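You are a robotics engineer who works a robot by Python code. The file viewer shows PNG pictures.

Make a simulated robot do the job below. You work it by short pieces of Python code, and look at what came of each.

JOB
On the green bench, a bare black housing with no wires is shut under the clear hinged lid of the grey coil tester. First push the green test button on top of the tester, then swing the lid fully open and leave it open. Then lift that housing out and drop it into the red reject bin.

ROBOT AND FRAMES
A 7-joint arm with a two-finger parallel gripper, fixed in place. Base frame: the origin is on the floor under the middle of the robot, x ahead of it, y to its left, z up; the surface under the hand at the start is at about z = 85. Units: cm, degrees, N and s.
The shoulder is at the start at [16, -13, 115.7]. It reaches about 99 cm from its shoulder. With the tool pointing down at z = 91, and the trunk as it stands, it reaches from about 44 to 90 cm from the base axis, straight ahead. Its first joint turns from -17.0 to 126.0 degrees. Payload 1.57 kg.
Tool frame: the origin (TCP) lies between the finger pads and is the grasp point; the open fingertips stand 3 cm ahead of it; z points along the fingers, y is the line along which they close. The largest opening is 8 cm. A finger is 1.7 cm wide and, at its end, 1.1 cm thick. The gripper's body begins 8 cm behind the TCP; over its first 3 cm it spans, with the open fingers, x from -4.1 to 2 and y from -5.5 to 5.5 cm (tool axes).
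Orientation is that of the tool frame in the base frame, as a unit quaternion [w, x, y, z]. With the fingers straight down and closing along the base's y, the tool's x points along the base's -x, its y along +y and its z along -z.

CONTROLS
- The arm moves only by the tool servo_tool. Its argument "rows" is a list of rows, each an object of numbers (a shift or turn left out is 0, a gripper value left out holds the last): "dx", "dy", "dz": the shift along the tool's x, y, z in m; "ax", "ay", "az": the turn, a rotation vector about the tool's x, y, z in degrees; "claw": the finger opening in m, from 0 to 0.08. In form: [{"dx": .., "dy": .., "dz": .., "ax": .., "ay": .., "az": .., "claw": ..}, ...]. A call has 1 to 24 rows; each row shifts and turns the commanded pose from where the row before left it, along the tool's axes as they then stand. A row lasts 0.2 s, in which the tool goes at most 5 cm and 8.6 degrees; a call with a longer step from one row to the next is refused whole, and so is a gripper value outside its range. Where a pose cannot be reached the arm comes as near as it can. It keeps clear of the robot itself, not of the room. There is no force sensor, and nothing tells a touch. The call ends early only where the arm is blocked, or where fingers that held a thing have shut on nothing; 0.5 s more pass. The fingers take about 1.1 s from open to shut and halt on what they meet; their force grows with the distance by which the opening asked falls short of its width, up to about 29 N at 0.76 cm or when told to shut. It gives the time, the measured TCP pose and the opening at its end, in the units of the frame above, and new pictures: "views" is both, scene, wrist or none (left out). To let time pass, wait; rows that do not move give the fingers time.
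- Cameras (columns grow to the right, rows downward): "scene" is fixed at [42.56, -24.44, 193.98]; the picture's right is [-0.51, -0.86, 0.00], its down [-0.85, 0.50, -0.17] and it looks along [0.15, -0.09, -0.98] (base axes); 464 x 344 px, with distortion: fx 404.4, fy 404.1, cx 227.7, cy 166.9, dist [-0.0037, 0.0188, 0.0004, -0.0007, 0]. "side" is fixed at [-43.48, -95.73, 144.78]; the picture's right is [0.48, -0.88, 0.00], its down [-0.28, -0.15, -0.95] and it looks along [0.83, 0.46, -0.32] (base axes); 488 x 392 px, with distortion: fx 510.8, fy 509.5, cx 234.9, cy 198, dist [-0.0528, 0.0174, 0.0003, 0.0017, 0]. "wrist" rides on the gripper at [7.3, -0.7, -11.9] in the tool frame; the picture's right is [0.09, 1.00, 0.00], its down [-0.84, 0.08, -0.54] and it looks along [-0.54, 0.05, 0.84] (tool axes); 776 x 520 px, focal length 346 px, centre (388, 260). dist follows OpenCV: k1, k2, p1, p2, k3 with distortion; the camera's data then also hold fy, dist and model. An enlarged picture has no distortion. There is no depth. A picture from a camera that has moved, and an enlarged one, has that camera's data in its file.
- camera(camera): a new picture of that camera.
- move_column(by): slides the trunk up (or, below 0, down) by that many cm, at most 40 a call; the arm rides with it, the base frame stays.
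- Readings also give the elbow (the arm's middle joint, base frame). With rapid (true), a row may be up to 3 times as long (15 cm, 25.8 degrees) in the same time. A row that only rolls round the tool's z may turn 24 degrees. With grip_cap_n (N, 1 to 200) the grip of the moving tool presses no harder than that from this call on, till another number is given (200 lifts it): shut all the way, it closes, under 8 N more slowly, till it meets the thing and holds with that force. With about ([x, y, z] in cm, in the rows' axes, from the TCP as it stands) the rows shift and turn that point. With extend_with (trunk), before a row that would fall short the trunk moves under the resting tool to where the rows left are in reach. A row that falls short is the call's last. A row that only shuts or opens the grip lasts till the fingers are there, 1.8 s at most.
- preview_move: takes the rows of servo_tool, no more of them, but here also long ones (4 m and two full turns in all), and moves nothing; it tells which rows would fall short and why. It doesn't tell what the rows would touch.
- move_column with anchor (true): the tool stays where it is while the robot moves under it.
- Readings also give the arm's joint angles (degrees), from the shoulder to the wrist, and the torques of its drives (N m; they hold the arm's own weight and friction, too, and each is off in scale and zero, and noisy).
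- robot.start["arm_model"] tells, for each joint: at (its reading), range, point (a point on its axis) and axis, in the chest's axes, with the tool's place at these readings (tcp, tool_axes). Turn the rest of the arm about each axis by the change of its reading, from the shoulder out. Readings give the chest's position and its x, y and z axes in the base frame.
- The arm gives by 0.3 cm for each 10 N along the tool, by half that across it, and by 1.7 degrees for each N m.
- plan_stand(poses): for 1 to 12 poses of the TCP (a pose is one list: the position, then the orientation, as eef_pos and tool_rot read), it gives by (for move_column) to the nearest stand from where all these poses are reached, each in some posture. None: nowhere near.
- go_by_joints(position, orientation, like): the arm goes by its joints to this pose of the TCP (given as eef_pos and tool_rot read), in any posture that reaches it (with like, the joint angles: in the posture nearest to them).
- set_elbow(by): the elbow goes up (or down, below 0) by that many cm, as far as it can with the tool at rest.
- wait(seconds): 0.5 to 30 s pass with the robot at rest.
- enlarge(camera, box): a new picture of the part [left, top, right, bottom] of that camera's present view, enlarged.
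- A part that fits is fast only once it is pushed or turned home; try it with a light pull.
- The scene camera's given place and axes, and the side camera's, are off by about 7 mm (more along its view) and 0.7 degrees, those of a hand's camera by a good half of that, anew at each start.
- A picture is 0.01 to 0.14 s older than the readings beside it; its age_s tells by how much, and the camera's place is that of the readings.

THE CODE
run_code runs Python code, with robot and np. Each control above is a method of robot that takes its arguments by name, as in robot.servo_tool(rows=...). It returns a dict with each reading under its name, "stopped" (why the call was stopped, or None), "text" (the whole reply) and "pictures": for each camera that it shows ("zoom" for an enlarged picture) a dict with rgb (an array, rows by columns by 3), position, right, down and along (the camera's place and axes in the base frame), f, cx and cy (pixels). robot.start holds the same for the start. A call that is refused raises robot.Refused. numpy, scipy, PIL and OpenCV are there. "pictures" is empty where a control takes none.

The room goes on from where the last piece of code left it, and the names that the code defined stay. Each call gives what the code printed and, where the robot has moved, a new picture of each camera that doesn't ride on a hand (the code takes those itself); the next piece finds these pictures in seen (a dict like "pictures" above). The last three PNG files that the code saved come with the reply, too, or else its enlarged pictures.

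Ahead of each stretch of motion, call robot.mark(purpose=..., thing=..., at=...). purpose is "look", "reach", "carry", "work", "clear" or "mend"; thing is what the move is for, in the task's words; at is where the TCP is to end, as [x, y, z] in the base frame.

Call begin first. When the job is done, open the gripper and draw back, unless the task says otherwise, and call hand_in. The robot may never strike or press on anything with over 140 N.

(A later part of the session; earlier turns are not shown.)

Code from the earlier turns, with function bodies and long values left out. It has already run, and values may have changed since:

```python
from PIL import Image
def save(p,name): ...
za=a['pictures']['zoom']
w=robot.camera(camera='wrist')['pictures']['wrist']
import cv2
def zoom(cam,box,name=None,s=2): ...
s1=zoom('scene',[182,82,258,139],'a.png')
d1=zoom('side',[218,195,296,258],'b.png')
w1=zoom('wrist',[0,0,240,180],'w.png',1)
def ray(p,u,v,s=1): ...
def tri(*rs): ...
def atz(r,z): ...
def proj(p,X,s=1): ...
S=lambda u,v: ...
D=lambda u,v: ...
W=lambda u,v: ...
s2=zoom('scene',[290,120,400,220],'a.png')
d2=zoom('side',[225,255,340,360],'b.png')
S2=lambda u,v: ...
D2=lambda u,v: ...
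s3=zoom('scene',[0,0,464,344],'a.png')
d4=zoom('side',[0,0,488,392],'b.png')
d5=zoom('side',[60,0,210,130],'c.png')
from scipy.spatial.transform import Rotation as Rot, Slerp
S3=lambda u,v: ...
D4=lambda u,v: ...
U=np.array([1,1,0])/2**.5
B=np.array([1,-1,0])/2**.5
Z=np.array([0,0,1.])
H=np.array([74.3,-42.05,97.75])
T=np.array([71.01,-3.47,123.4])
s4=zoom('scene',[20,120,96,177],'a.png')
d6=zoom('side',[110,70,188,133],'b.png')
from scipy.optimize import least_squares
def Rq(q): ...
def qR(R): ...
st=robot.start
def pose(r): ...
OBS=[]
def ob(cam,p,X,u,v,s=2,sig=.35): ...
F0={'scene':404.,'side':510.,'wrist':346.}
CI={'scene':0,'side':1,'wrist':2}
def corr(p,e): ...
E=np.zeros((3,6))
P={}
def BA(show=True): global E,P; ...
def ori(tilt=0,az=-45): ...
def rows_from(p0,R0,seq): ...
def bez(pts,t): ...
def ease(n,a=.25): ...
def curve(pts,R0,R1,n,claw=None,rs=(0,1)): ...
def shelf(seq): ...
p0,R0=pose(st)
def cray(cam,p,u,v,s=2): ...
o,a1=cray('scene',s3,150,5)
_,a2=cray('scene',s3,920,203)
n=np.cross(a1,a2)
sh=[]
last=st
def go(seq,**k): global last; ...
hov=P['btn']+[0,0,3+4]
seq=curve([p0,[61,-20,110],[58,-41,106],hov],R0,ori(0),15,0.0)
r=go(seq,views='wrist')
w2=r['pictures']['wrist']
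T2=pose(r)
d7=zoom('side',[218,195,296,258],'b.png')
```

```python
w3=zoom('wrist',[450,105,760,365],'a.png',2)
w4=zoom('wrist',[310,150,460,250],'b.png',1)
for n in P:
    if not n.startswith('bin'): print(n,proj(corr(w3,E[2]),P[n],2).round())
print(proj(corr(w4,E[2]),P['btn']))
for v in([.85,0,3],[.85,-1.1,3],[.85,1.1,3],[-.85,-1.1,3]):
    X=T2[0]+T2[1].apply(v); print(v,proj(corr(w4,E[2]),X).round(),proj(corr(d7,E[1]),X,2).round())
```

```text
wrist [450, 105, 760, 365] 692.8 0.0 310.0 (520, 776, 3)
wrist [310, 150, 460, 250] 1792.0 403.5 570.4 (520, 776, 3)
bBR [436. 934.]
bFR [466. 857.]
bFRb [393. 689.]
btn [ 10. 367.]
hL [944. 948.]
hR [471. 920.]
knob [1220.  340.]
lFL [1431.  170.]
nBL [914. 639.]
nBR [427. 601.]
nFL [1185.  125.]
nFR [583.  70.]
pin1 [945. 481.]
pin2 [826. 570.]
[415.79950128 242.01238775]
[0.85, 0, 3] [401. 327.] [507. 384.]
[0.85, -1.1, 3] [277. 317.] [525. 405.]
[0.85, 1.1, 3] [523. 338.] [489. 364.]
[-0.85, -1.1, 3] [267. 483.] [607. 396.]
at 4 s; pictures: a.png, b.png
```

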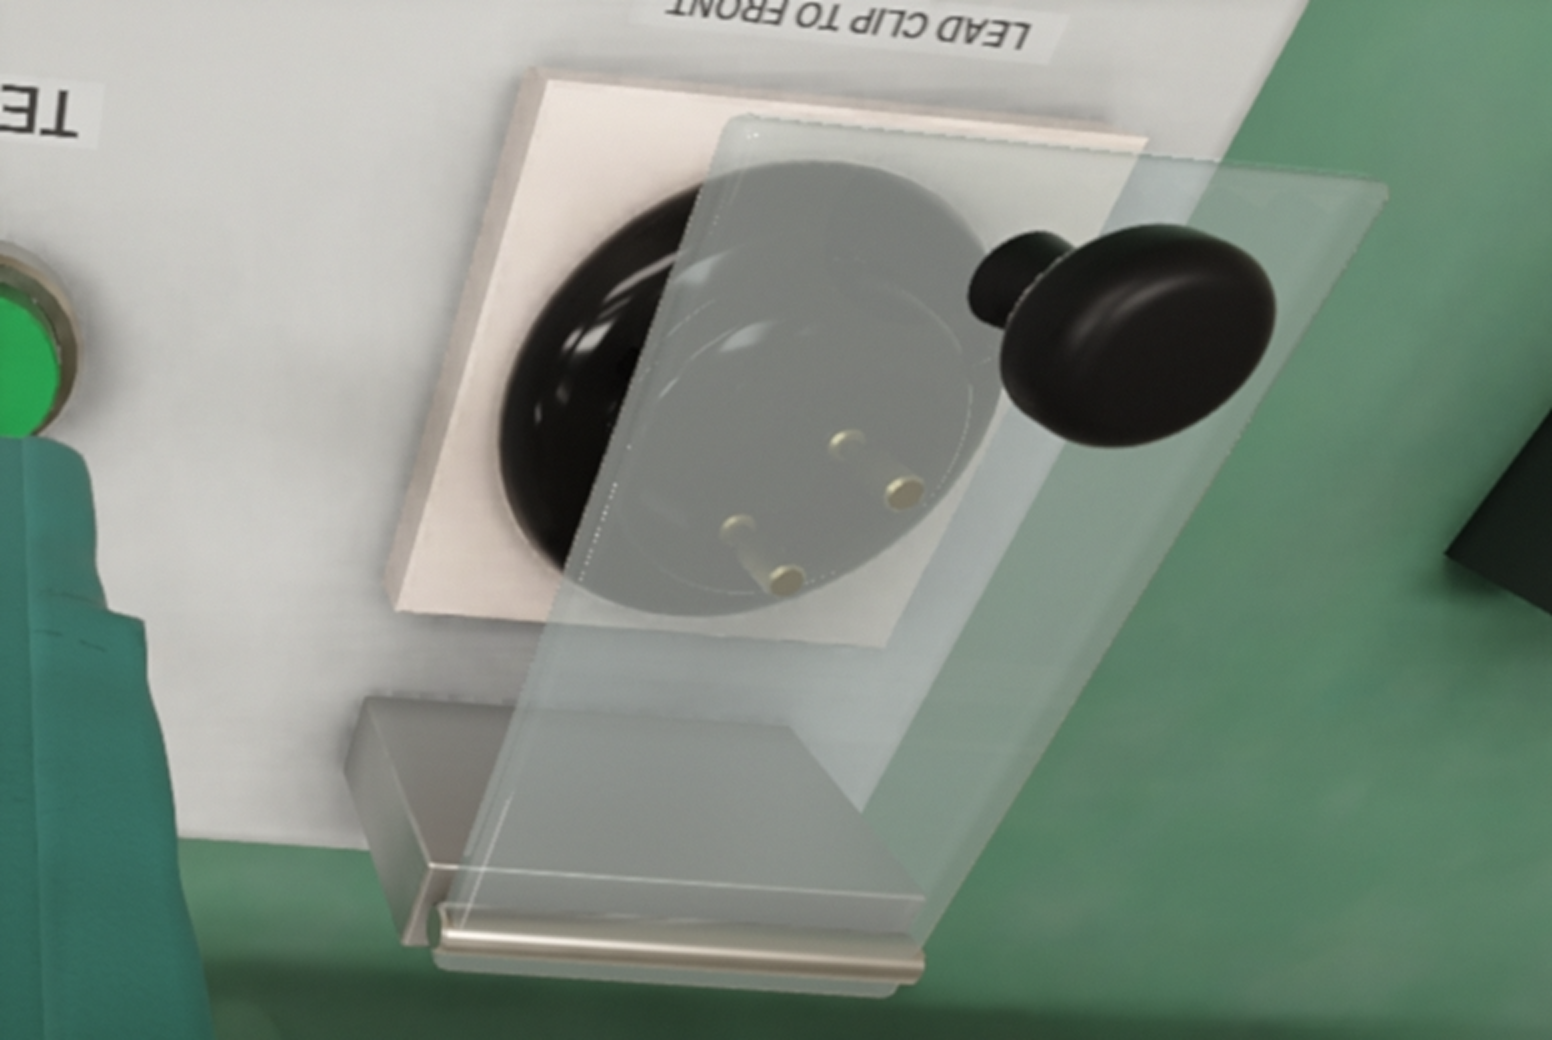

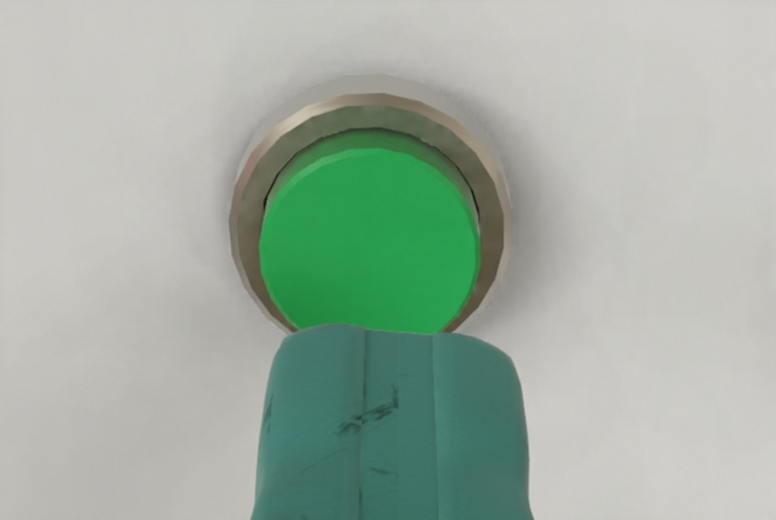

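```python
for n,uv in dict(bBR=(404,944),bFR=(431,865),bFRb=(366,697),hL=(921,964),hR=(440,932),lFL=(1386,183),nBL=(884,647),nBR=(397,609),nFL=(1147,138),nFR=(547,80),pin1=(904,493),pin2=(786,580)).items(): ob('wrist',w3,n,*uv,s=2,sig=.8)
ob('wrist',w4,'btn',370,252,1,.8)
ob('wrist',w3,'lFR',745,118,2,1.2);ob('side',d1,'lFR',190,297,2,.5)
tip=lambda Tp,v:Tp[0]+Tp[1].apply(v)
ob('wrist',w4,tip(T2,[.85,0,3]),400,331,1,1.)
ob('side',d7,tip(T2,[.85,0,3]),486,366,2,.5)
ob('side',d7,tip(T2,[0,-1.1,3]),545,379,2,.4)
BA()
```

```text
[[ 0.1   0.06 -1.05  0.36  0.4  -0.44]
 [-0.02  0.3  -1.53 -0.09  0.08 -0.4 ]
 [ 0.18 -0.3   0.21  0.37 -0.08  0.09]] rms 0.29
bBR [ 72.34 -46.16  96.93] U,B -4.29 1.52
bFR [ 71.09 -44.94  97.  ] U,B -4.32 -0.22
bFRb [ 71.13 -44.97  92.52] U,B -4.3 -0.18
bin1 [ 52.66 -58.76  93.87] U,B -27.11 -3.49
bin2 [ 44.39 -49.26  93.78] U,B -26.25 -16.05
bin3 [ 39.4  -70.36  93.97] U,B -44.7 -4.66
bin4 [ 31.01 -60.84  93.79] U,B -43.89 -17.32
btn [ 61.49 -45.99  93.82] U,B -11.85 -6.27
hL [ 77.21 -40.01  97.54] U,B 3.5 0.62
hR [ 71.91 -45.42  97.45] U,B -4.08 0.69
knob [ 67.   -35.13  99.96] U,B -0.27 -10.06
lFL [ 68.64 -31.63  97.46] U,B 3.36 -11.37
lFR [ 63.54 -36.71  97.3 ] U,B -3.83 -11.38
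nBL [ 75.21 -37.53  93.4 ] U,B 3.84 -2.56
nBR [ 69.28 -43.44  93.38] U,B -4.53 -2.57
nFL [ 69.33 -31.57  93.33] U,B 3.89 -10.93
nFR [ 63.39 -37.52  93.28] U,B -4.51 -10.92
pin1 [ 69.43 -37.01  96.98] U,B 0.12 -7.01
pin2 [ 69.64 -38.72  97.07] U,B -0.94 -5.66
at 4 s; pictures: none, as the robot has not moved
```

```python
p,R=pose(last)
tgt=P['btn']+[0,0.05,3-0.55]
robot.mark(purpose='work',thing='green test button',at=tgt.tolist())
seq=[(p+(tgt-p)*np.array([min(1,s*1.4),min(1,s*1.4),s]),R,None) for s in(.15,.42,.68,.85,.94,1)]
r=go(seq,views='wrist'); save(r['pictures']['wrist'],'w.png')
d8=zoom('side',[210,215,296,285],'b.png')
```

```text
{'stopped': None, 't': 5.5, 'eef_pos': [61.59, -45.93, 96.52], 'tool_rot': [0.0, 0.384, 0.923, 0.002], 'finger_gap': 0.02, 'joint angles': [30.3, 41.7, -7.8, 97.2, 8.0, 41.6, 2.9], 'joint torques': [-0.35, -20.51, 0.02, -5.81, 0.12, -0.7, -0.02], 'elbow': [41.48, -28.42, 143.23], 'chest position': [16.09, -0.03, 115.67]}
err [0.1  0.01 0.25] [0.15 0.06 0.  ]
side [210, 215, 296, 285] 2845.2 143.1 -95.1 (392, 488, 3)
at 5 s; pictures: scene, side, w.png, b.png
```

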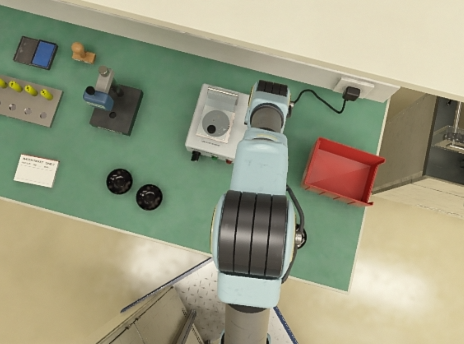

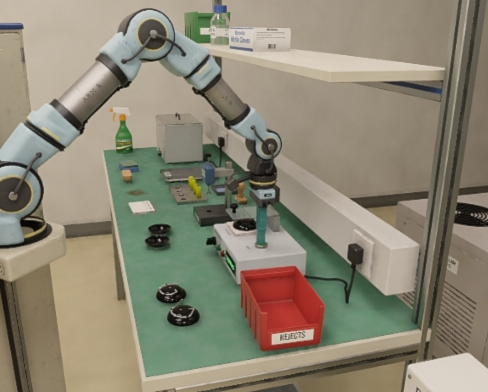

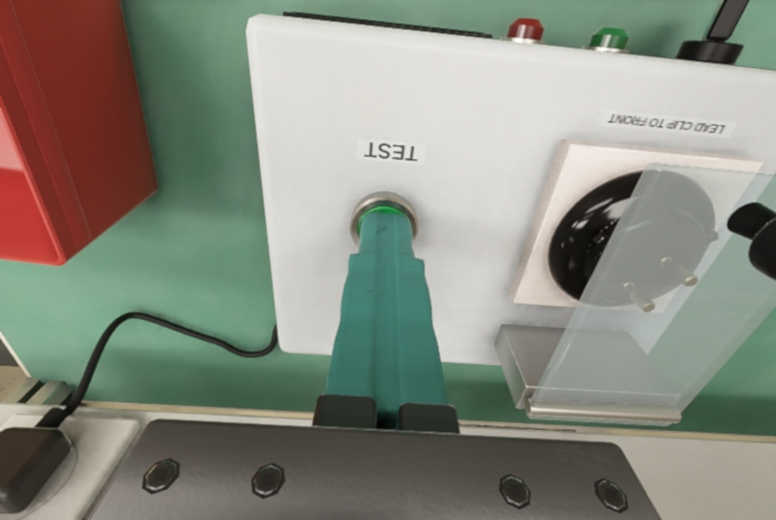

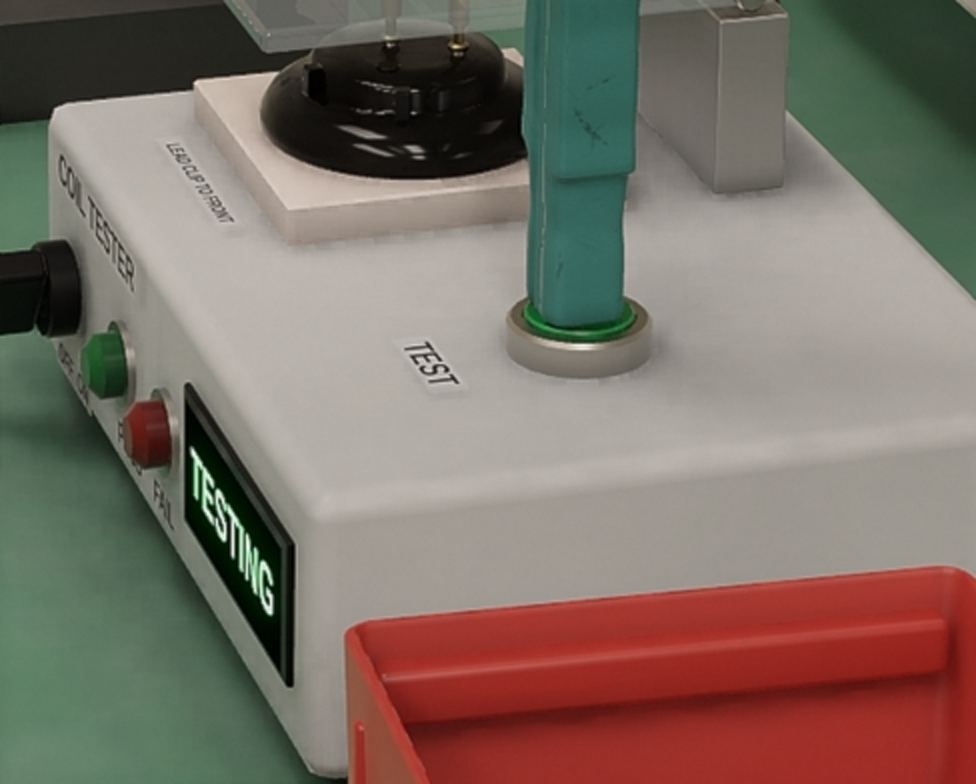

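```python
am=st['arm_model']
def fk(q,chest=np.array([16.1,0,115.65])):
    R=np.eye(3);t=np.zeros(3);ax=[];pt=[]
    for i in range(7):
        a=np.array(am['axis'][i]);a/=np.linalg.norm(a);c=np.array(am['point'][i])
        ax.append(R@a);pt.append(R@c+t+chest)
        Ri=Rot.from_rotvec(a*np.radians(q[i]-am['at'][i])).as_matrix()
        t=t+R@(c-Ri@c);R=R@Ri
    p=R@np.array(am['tcp'])+t+chest
    J=np.array([np.r_[np.cross(a,p-c)/30,a] for a,c in zip(ax,pt)]).T
    return p,Rot.from_matrix(R@np.array(am['tool_axes']).T),J,pt
def sim(q,seq):
    q=np.array(q,float);out=[]
    for p,R,c in seq:
        for k in range(60):
            pp,RR,J,_=fk(q);e=np.r_[(p-pp)/30,(R*RR.inv()).as_rotvec()]
            q+=.3*np.degrees(J.T@np.linalg.solve(J@J.T+1e-3*np.eye(6),e))
        out.append(q.copy())
    return np.array(out)
H2=(P['hL']+P['hR'])/2; print(H2)
UC=np.array([-.85,0,3])
def at_tip(X,R): return X-R.apply(UC)
def arcpt(phi,r,off=0.2):
    f=np.radians(phi); return H2+r*(-B*np.cos(f)+Z*np.sin(f))-off*(B*np.sin(f)+Z*np.cos(f))
p,R=pose(last)
np.set_printoptions(suppress=True,linewidth=150)
for th,az in((50,-45),(50,-35),(50,-25)):
    R1=ori(th,az); pre=at_tip(H2-13.6*B-1.0*Z,R1)
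    seq=curve([p,p+[0,0,5],p-9*B+5*Z,pre-2*B+1*Z-2*U,pre],R,R1,12,None,(.08,1))
    seq+=[(at_tip(arcpt(f,11),R1),R1,None) for f in range(0,111,10)]
    print(th,az);print(sim(last['joint angles'],seq).round()[1::2]);print(robot.preview_move(rows=rows_from(p,R,seq))['text'])
```

```text
[ 74.5592905  -42.71532936  97.49585187]
50 -45
[[ 30.  39.  -8.  99.   8.  42.   3.]
 [ 25.  31. -10. 113.   7.  25.   6.]
 [ 14.  26. -16. 125.   5.   7.  13.]
 [ -3.  28. -28. 134.  10. -10.  17.]
 [-15.  35. -32. 138.  20. -26.  18.]
 [-19.  39. -32. 137.  24. -32.  19.]
 [-18.  36. -35. 133.  23. -27.  16.]
 [-20.  32. -40. 131.  24. -21.  12.]
 [-21.  31. -43. 127.  24. -15.  10.]
 [-18.  31. -43. 122.  23. -10.   9.]
 [-13.  33. -40. 115.  21.  -7.   9.]
 [ -6.  36. -36. 109.  20.  -5.   9.]]
every row is in reach
50 -35
[[ 30.  39.  -8.  99.   8.  42.   3.]
 [ 28.  31.  -8. 113.   7.  25.   3.]
 [ 22.  26.  -9. 126.   7.   6.   4.]
 [ 13.  26. -13. 135.  10. -13.   6.]
 [  5.  30. -13. 140.  15. -33.   6.]
 [  3.  34. -13. 140.  17. -41.   6.]
 [  4.  31. -14. 136.  16. -34.   4.]
 [  3.  26. -17. 134.  17. -28.   1.]
 [  4.  24. -18. 130.  17. -21.  -1.]
 [  5.  24. -19. 124.  16. -16.  -2.]
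 [  9.  27. -17. 117.  14. -12.  -1.]
 [ 13.  31. -15. 111.  12. -10.  -1.]]
every row is in reach
50 -25
[[ 30.  39.  -8.  99.   8.  42.   3.]
 [ 30.  31.  -6. 113.   8.  25.  -1.]
 [ 31.  25.  -1. 126.   9.   6.  -4.]
 [ 31.  25.   4. 136.   8. -15.  -5.]
 [ 28.  29.   6. 141.   8. -35.  -5.]
 [ 26.  33.   6. 141.   7. -44.  -5.]
 [ 28.  30.   6. 137.   6. -37.  -6.]
 [ 28.  25.   6. 135.   6. -30.  -6.]
 [ 29.  22.   6. 130.   5. -23.  -6.]
 [ 31.  23.   6. 124.   3. -17.  -6.]
 [ 33.  26.   7. 118.   2. -13.  -5.]
 [ 35.  30.   8. 111.   0. -11.  -5.]]
every row is in reach
at 5 s; pictures: scene, side
```

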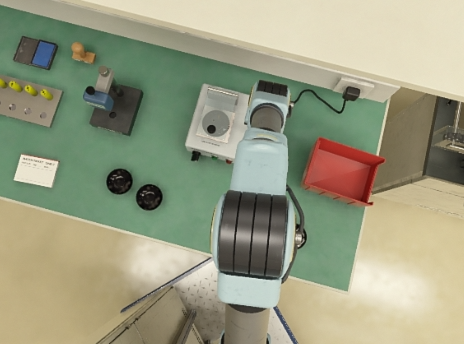

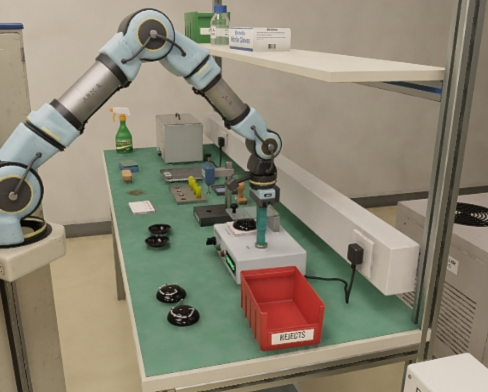

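```python
def ubz(X): X=np.array(X); return np.array([(X-H2)@U,(X-H2)@B,X[2]]).round(2)
def W3(u,b,z): X=H2+u*U+b*B; X[2]=z; return X
p,R=pose(last); R1=ori(50,-28)
t0=p+R.apply(UC); t1=W3(-0.6,-13.6,96.3)
tseq=curve([t0,t0+[0,0,6],W3(-11,-14,99.5),W3(-3,-16.5,97.5),t1],R,R1,12,None,(.08,1))
seq=[(at_tip(x,Rr),Rr,c) for x,Rr,c in tseq]
rows=rows_from(p,R,seq)
for (x,Rr,c),rw in zip(tseq,rows): print(ubz(x),ubz(x+Rr.apply([1.7,0,0])),round(np.linalg.norm([rw['ax'],rw['ay'],rw['az']]),1))
pv=robot.preview_move(rows=rows)['text']; print(pv); assert pv=='every row is in reach'
robot.mark(purpose='reach',thing='clear hinged lid',at=seq[-1][0].tolist())
r=go(seq,views='wrist'); w5=r['pictures']['wrist']; save(w5,'w.png')
d9=zoom('side',[196,195,296,285],'b.png')
```

```text
[-11.43  -6.08  94.12] [-11.43  -7.78  94.12] 0.0
[-11.4   -6.37  95.31] [-11.4   -8.07  95.29] 1.0
[-11.18  -7.38  96.84] [-11.24  -9.07  96.66] 5.7
[-10.65  -8.89  97.84] [-10.75 -10.55  97.5 ] 5.8
[ -9.78 -10.49  98.33] [ -9.92 -12.11  97.82] 5.8
[ -8.62 -11.98  98.44] [ -8.8  -13.54  97.78] 5.8
[ -7.2  -13.23  98.28] [ -7.42 -14.71  97.48] 5.8
[ -5.58 -14.14  97.94] [ -5.83 -15.53  97.  ] 5.8
[ -3.81 -14.61  97.46] [ -4.09 -15.9   96.39] 5.8
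[ -2.05 -14.5   96.89] [ -2.35 -15.67  95.69] 5.7
[ -1.01 -13.99  96.49] [ -1.33 -15.08  95.22] 3.8
[ -0.6 -13.6  96.3] [ -0.92 -14.64  95.  ] 1.8
every row is in reach
{'stopped': None, 't': 8.9, 'eef_pos': [61.82, -32.24, 97.14], 'tool_rot': [0.408, 0.215, 0.881, -0.105], 'finger_gap': 0.02, 'joint angles': [19.8, 33.8, -0.2, 141.2, 8.8, -44.9, -1.5], 'joint torques': [-0.54, -17.34, 0.22, -3.31, -0.09, -0.95, 0.04], 'elbow': [39.82, -21.8, 147.05], 'chest position': [16.11, -0.03, 115.66]}
err [-0.19 -0.05 -0.44] [-0.41  0.4   0.32]
side [196, 195, 296, 285] 2213.8 195.8 12.8 (392, 488, 3)
at 9 s; pictures: scene, side, w.png, b.png
```

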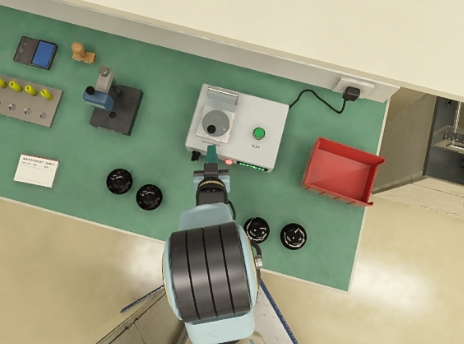

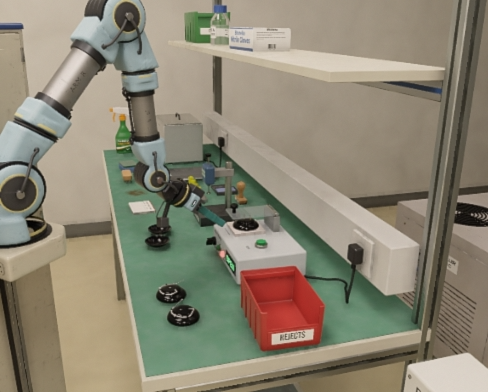

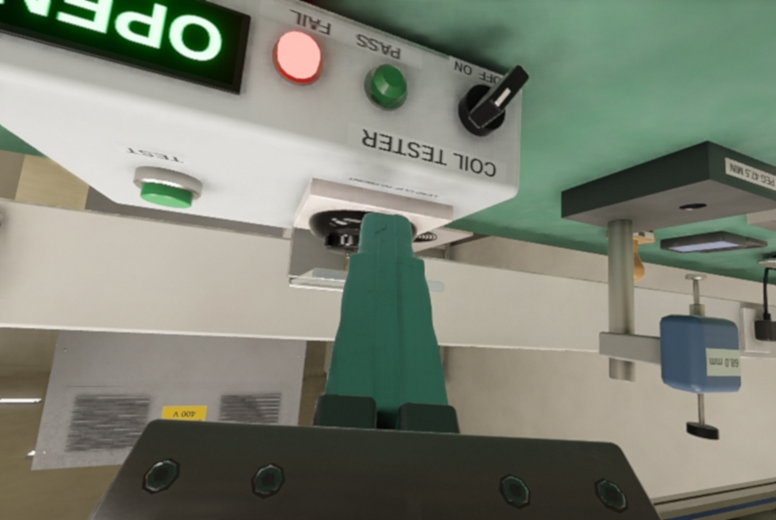

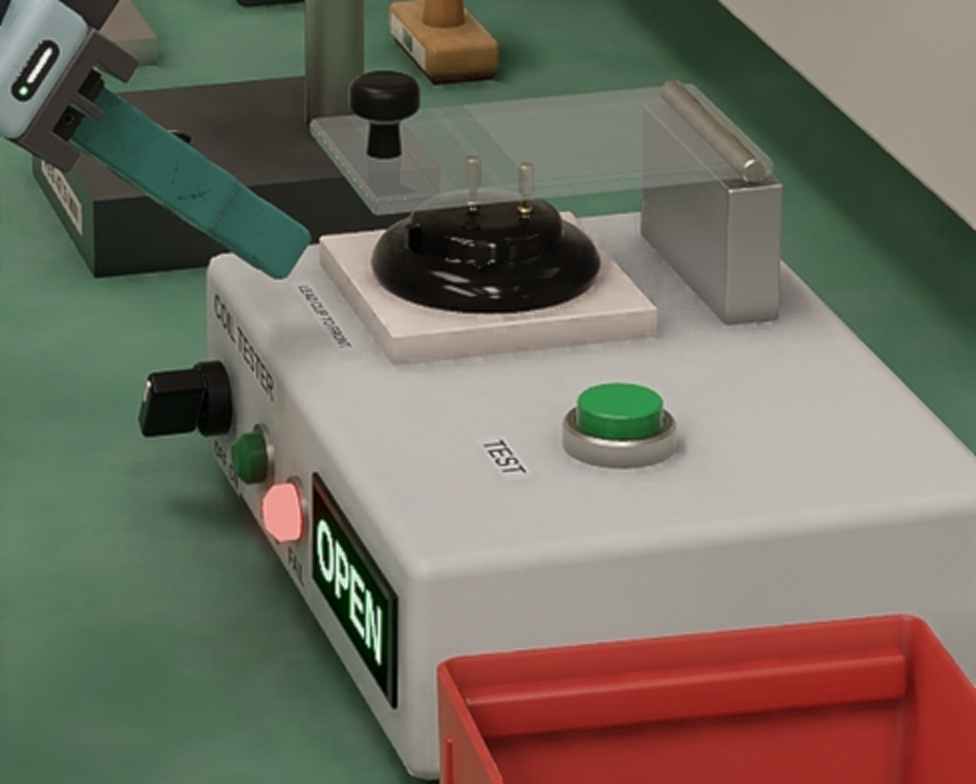

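```python
p,R=pose(last); print(ubz(p+R.apply(UC)))
fd=B*np.cos(np.radians(41))-Z*np.sin(np.radians(41))
def lidtip(phi):
    x=arcpt(phi,12.05,.22)+1.6*fd if phi<41 else arcpt(phi,10.45,.22)
    return x-0.6*U
print([ubz(lidtip(f)).tolist() for f in (0,4,20,40,42,60,90)])
pts=[W3(-.6,-12.9,95.85),W3(-.6,-11.7,95.9),W3(-.6,-10.95,96.1),lidtip(1.5),lidtip(4)]
seq=[(at_tip(x,R),R,None) for x in pts]
robot.mark(purpose='work',thing='clear hinged lid',at=at_tip(lidtip(92),R).tolist())
r=go(seq)
d10=zoom('side',[196,195,296,285],'b.png')
```

```text
[ -0.77 -13.7   95.85]
[[-0.6, -10.84, 96.23], [-0.6, -10.83, 97.07], [-0.6, -10.19, 100.36], [-0.6, -8.16, 104.02], [-0.6, -7.91, 104.32], [-0.6, -5.42, 106.44], [-0.6, -0.22, 107.95]]
{'stopped': None, 't': 10.3, 'eef_pos': [63.94, -33.97, 98.4], 'tool_rot': [0.406, 0.215, 0.882, -0.104], 'finger_gap': 0.02, 'joint angles': [21.0, 32.6, -0.6, 137.1, 7.5, -39.4, -2.0], 'joint torques': [0.32, -19.3, -1.14, -6.08, 0.28, -1.71, -0.04], 'elbow': [39.35, -21.85, 147.46], 'chest position': [16.08, 0.0, 115.66]}
err [-0.03  0.18  0.05] [0.16 0.22 0.05]
side [196, 195, 296, 285] 2213.8 195.8 12.8 (392, 488, 3)
at 10 s; pictures: scene, side, b.png
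```

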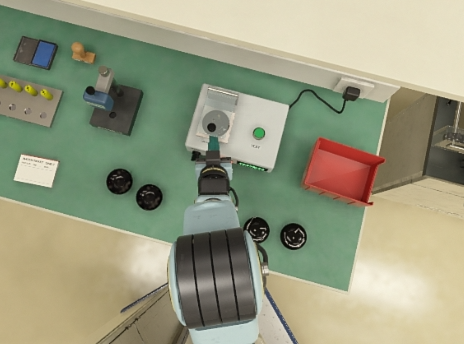

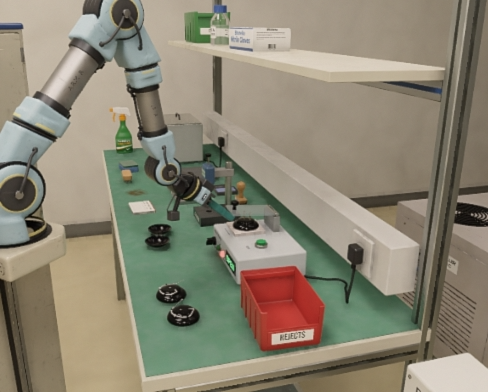

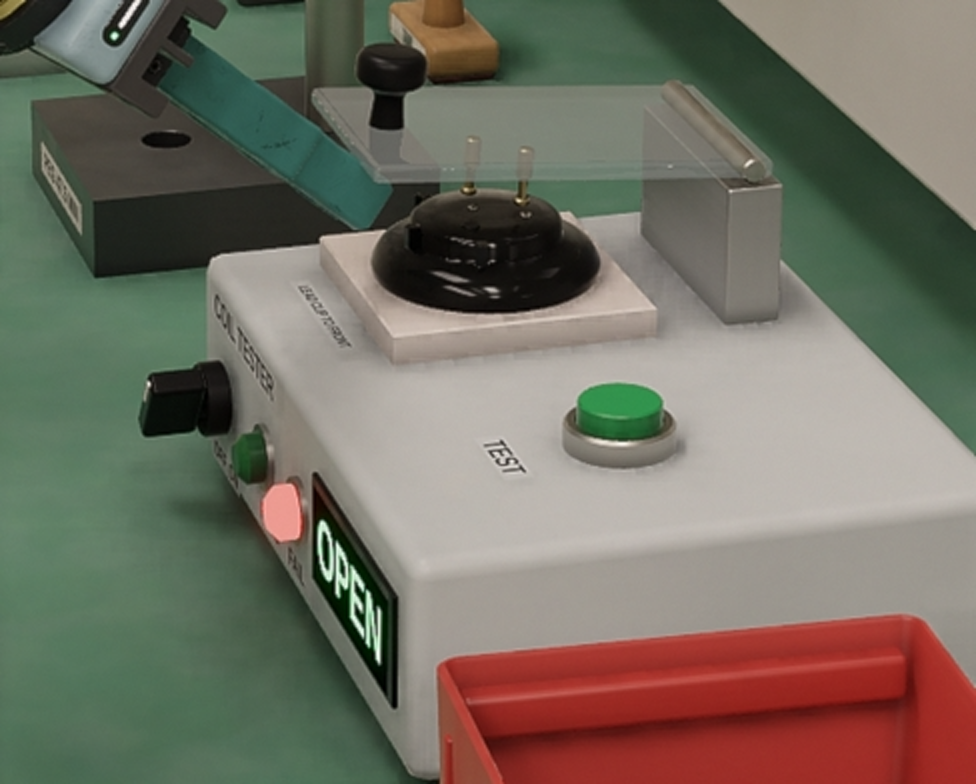

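```python
p,R=pose(last)
seq=[(at_tip(lidtip(f),R),R,None) for f in (8,15,24,33,43,52,61,70,78,84,88,90)]
print(shelf(seq))
r=go(seq,views='wrist'); w6=r['pictures']['wrist']; save(w6,'w.png')
d11=zoom('side',[200,160,320,270],'b.png')
def lid_overlay(pic,cam,angles,name,s=2):
    im=cv2.resize(pic['rgb'],None,fx=s,fy=s,interpolation=cv2.INTER_CUBIC)
    for a in angles:
        for u in(-3.6,3.6):
            q=proj(corr(pic,E[CI[cam]]),arcpt(a,12.05,0)+u*U,s).round().astype(int)
            cv2.circle(im,tuple(map(int,q)),2,(255,0,0),-1)
            if u>0: cv2.putText(im,str(a),(int(q[0])-10,int(q[1])-10),0,.4,(255,0,0))
    Image.fromarray(im).save(name)
lid_overlay(d11,'side',[80,90,100,110,120],'b.png')
```

```text
[31.5 30.4 28.7 27.  25.  23.4 21.7 20.1 18.8 17.8 17.3 17. ]
{'stopped': None, 't': 13.0, 'eef_pos': [71.53, -41.89, 109.34], 'tool_rot': [0.408, 0.215, 0.881, -0.104], 'finger_gap': 0.02, 'joint angles': [27.1, 25.6, -0.1, 117.9, 2.6, -13.3, -2.6], 'joint torques': [-0.53, -18.63, 0.45, -6.95, -0.03, -0.97, 0.03], 'elbow': [34.43, -22.69, 150.35], 'chest position': [16.11, -0.03, 115.66]}
err [ 0.06 -0.23  0.1 ] [-0.06 -0.25 -0.  ]
side [200, 160, 320, 270] 1811.8 154.7 135.2 (392, 488, 3)
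at 13 s; pictures: scene, side, w.png, b.png
```

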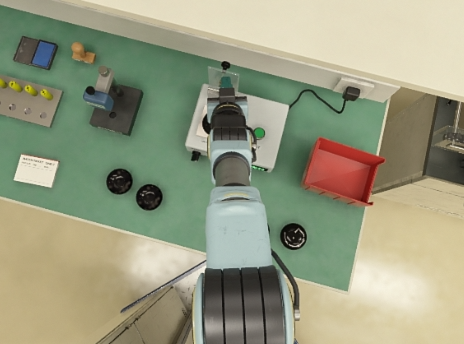

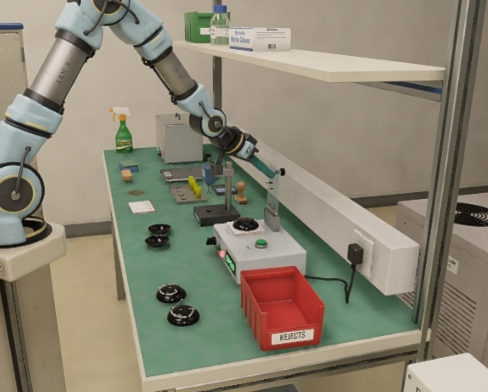

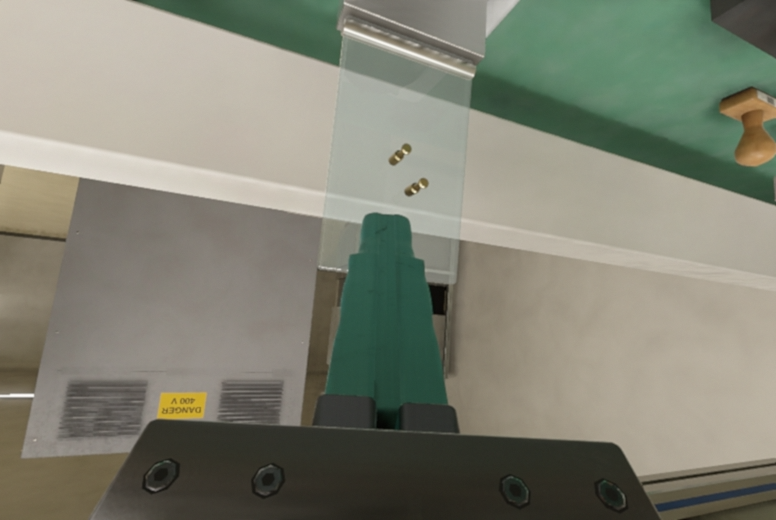

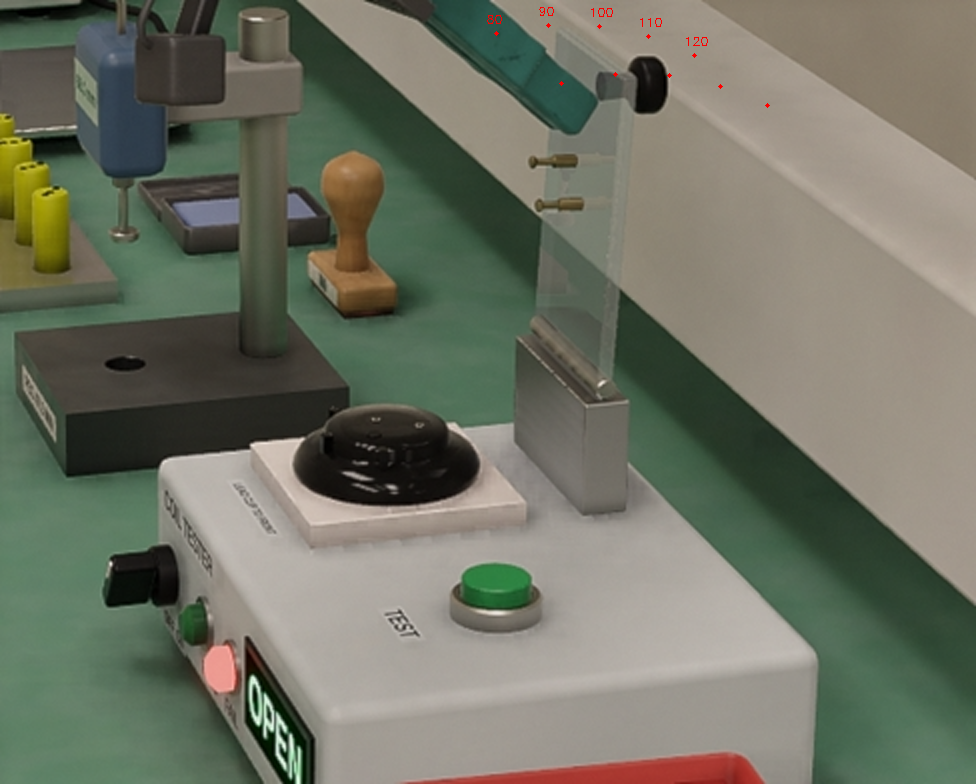

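```python
def push(dphi,n=3):
    p,R=pose(last); x=p+R.apply(UC)
    seq=[]
    for s in {2:(.6,1),3:(.4,.78,1),4:(.3,.62,.86,1)}[n]:
        xx=H2+Rot.from_rotvec(U*np.radians(dphi*s)).apply(x-H2)
        seq.append((at_tip(xx,R),R,None))
    assert (xx-x)@B>0
    r=go(seq); p,R=pose(last); print('tip',ubz(x),'->',ubz(p+R.apply(UC)))
    d=zoom('side',[200,160,320,270]); lid_overlay(d,'side',[90,100,110,120],'b.png'); return d
d12=push(8.5)
```

```text
{'stopped': None, 't': 13.9, 'eef_pos': [72.56, -42.98, 109.2], 'tool_rot': [0.408, 0.215, 0.881, -0.105], 'finger_gap': 0.02, 'joint angles': [28.4, 27.1, 0.6, 115.3, 1.6, -12.3, -2.3], 'joint torques': [-0.18, -19.7, 0.67, -6.72, -0.04, -0.86, 0.04], 'elbow': [34.96, -23.15, 149.93], 'chest position': [16.11, -0.04, 115.66]}
err [-0.07  0.01 -0.03] [-0.1   0.02 -0.05]
tip [ -0.72  -0.01 108.05] -> [ -0.77   1.49 107.91]
side [200, 160, 320, 270] 1811.8 154.7 135.2 (392, 488, 3)
at 14 s; pictures: scene, side, b.png
```

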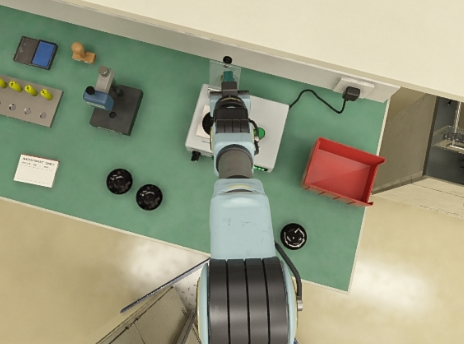

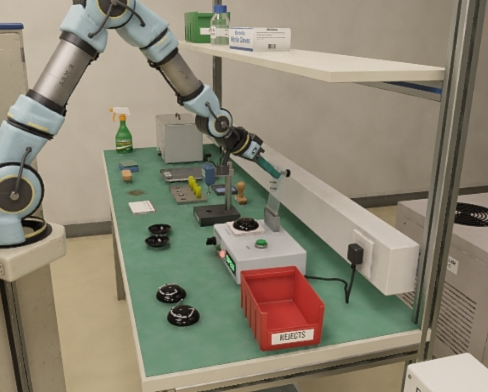

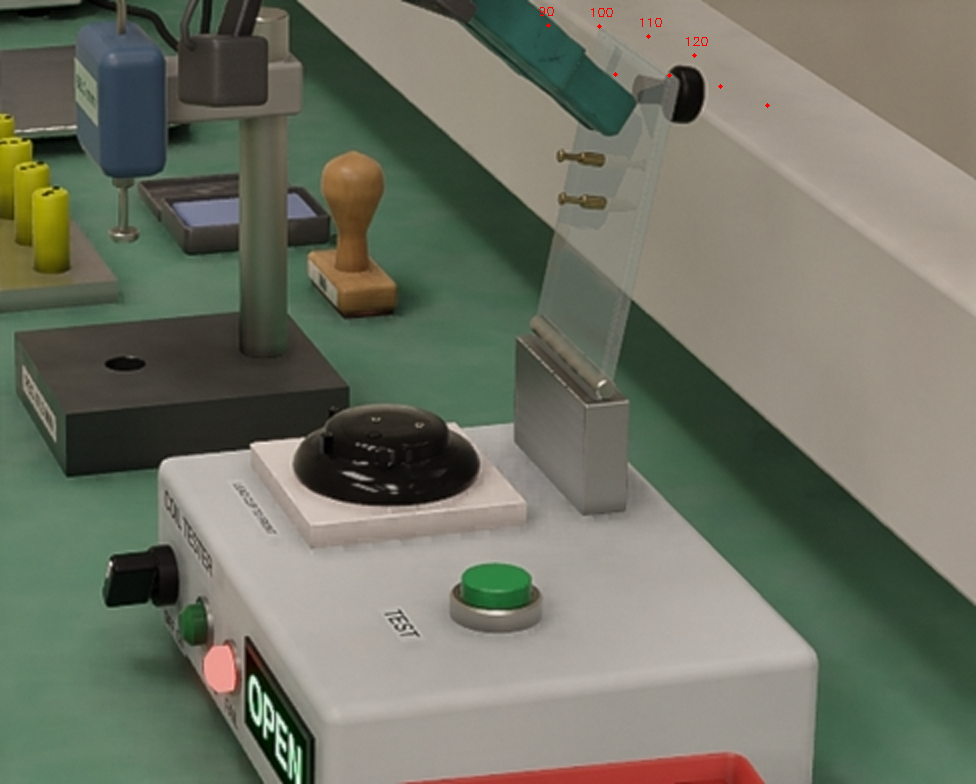

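```python
d13=push(5.5,2)
```

```text
{'stopped': None, 't': 14.6, 'eef_pos': [73.15, -43.51, 109.16], 'tool_rot': [0.408, 0.216, 0.881, -0.104], 'finger_gap': 0.02, 'joint angles': [28.9, 28.1, 0.9, 113.7, 1.3, -11.6, -2.3], 'joint torques': [0.42, -19.68, -0.39, -8.23, 0.11, -1.35, -0.06], 'elbow': [35.65, -24.19, 149.19], 'chest position': [16.08, -0.01, 115.67]}
err [-0.11  0.17  0.15] [ 0.15 -0.04 -0.05]
tip [ -0.77   1.49 107.91] -> [ -0.72   2.28 107.87]
side [200, 160, 320, 270] 1811.8 154.7 135.2 (392, 488, 3)
at 15 s; pictures: scene, side, b.png
```

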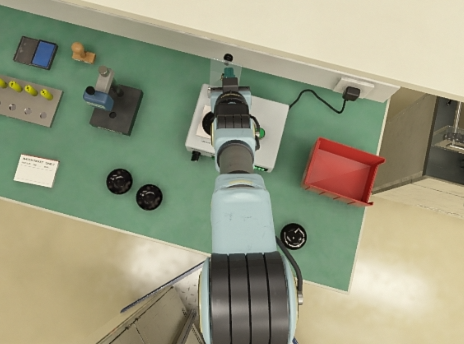

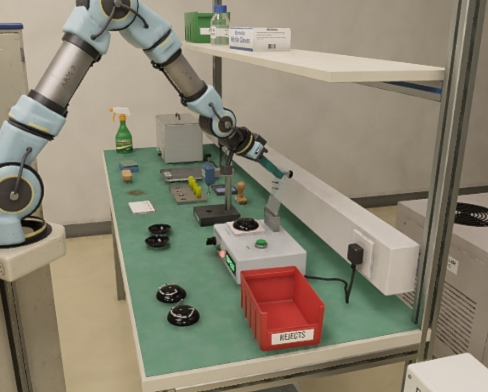

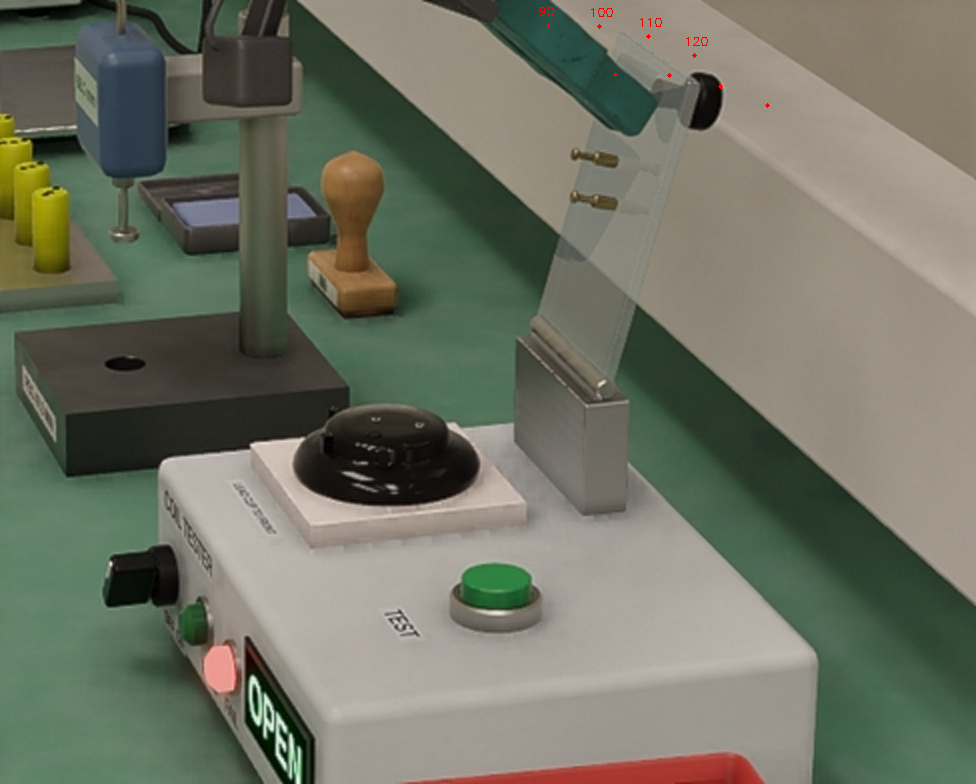

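```python
d14=push(3,2)
```

```text
{'stopped': None, 't': 15.3, 'eef_pos': [73.32, -43.85, 109.16], 'tool_rot': [0.407, 0.216, 0.881, -0.104], 'finger_gap': 0.02, 'joint angles': [29.3, 28.5, 1.2, 113.0, 1.1, -11.2, -2.2], 'joint torques': [1.76, -17.6, -1.0, -9.6, -0.02, -1.71, 0.02], 'elbow': [35.56, -24.21, 149.31], 'chest position': [16.01, 0.03, 115.66]}
err [-0.21  0.04  0.13] [ 0.02  0.1  -0.01]
tip [ -0.72   2.28 107.87] -> [ -0.85   2.64 107.87]
side [200, 160, 320, 270] 1811.8 154.7 135.2 (392, 488, 3)
at 15 s; pictures: scene, side, b.png
```

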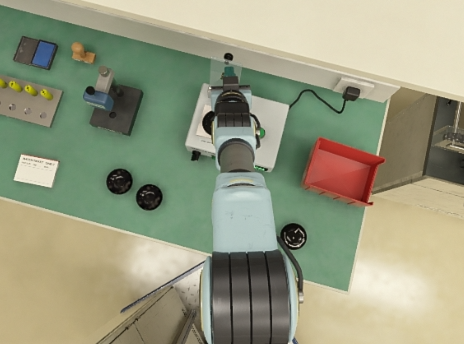

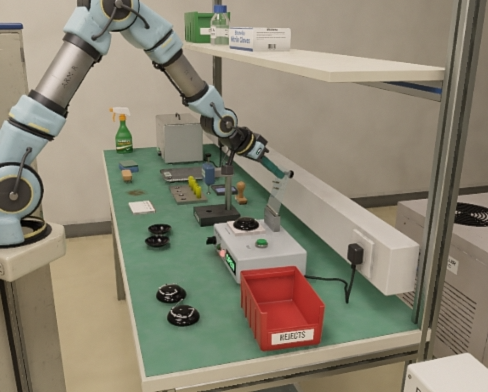

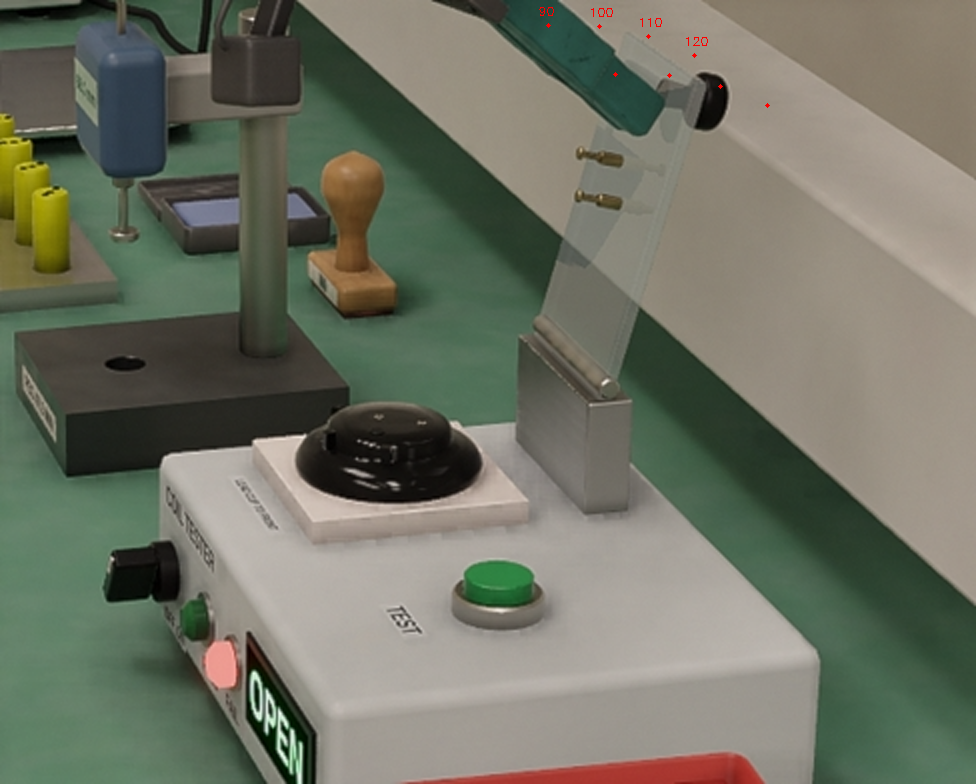

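```python
p,R=pose(last)
NC=(P['nFL']+P['nFR']+P['nBL']+P['nBR'])/4; print('nest',NC,ubz(NC))
print('housing from scene',ubz(atz(cray('scene',s1,413,506),93.5)),ubz(atz(cray('scene',s1,412,486),95.3)))
R2=ori(0,-45)
t0=p+R.apply([0,0,3]); back=-B*.95+Z*.15
t1=np.array([NC[0],NC[1],98.3])
ts=[(t0+back*.3,R,None),(t0+back*.7,R,None)]
a=t0+back*.7
ts+=curve([a,a-6.5*B+.3*Z,t1+[0,0,6],t1],R,R2,10,None)
seq=[(x-Rr.apply([0,0,3]),Rr,(0.07 if i>=3 else None)) for i,(x,Rr,c) in enumerate(ts)]
print([ubz(x).tolist() for x,_,_ in ts]); print(shelf(seq))
pv=robot.preview_move(rows=rows_from(p,R,seq))['text']; assert pv=='every row is in reach',pv
assert shelf(seq).min()>9.5
robot.mark(purpose='reach',thing='bare black housing',at=seq[-1][0].tolist())
r=go(seq,views='wrist'); w7=r['pictures']['wrist']; save(w7,'w.png'); T7=pose(r)
w8=zoom('wrist',[270,115,500,269],'a.png',2)
d15=zoom('side',[208,190,286,253],'b.png',3)
```

```text
nest [ 69.30132684 -37.51460822  93.34803655] [-0.04 -7.4  93.35]
housing from scene [-0.04 -7.37 93.5 ] [-0.08 -7.46 95.3 ]
[[-1.01, 1.83, 107.26], [-1.01, 1.45, 107.32], [-1.01, 0.82, 107.34], [-0.98, -0.53, 107.29], [-0.89, -2.31, 106.99], [-0.73, -3.97, 106.32], [-0.53, -5.37, 105.22], [-0.33, -6.38, 103.74], [-0.17, -6.99, 102.05], [-0.08, -7.3, 100.28], [-0.04, -7.39, 98.93], [-0.04, -7.4, 98.3]]
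[15.3 15.5 15.  14.1 13.  12.2 11.4 10.7 10.3 10.6 11.3 11.9]
{'stopped': None, 't': 18.2, 'eef_pos': [69.68, -37.71, 101.13], 'tool_rot': [0.001, 0.382, 0.924, 0.0], 'finger_gap': 7.06, 'joint angles': [16.0, 41.3, -13.0, 89.5, 11.2, 50.3, 12.0], 'joint torques': [-0.4, -24.22, -0.97, -7.32, -0.07, -0.06, 0.01], 'elbow': [44.04, -22.01, 143.34], 'chest position': [16.11, -0.05, 115.63]}
err [ 0.38 -0.2  -0.17] [-0.04 -0.11  0.08]
wrist [270, 115, 500, 269] 1168.7 398.1 489.4 (520, 776, 3)
side [208, 190, 286, 253] 3163.9 169.1 49.6 (392, 488, 3)
at 18 s; pictures: scene, side, w.png, a.png, b.png
```

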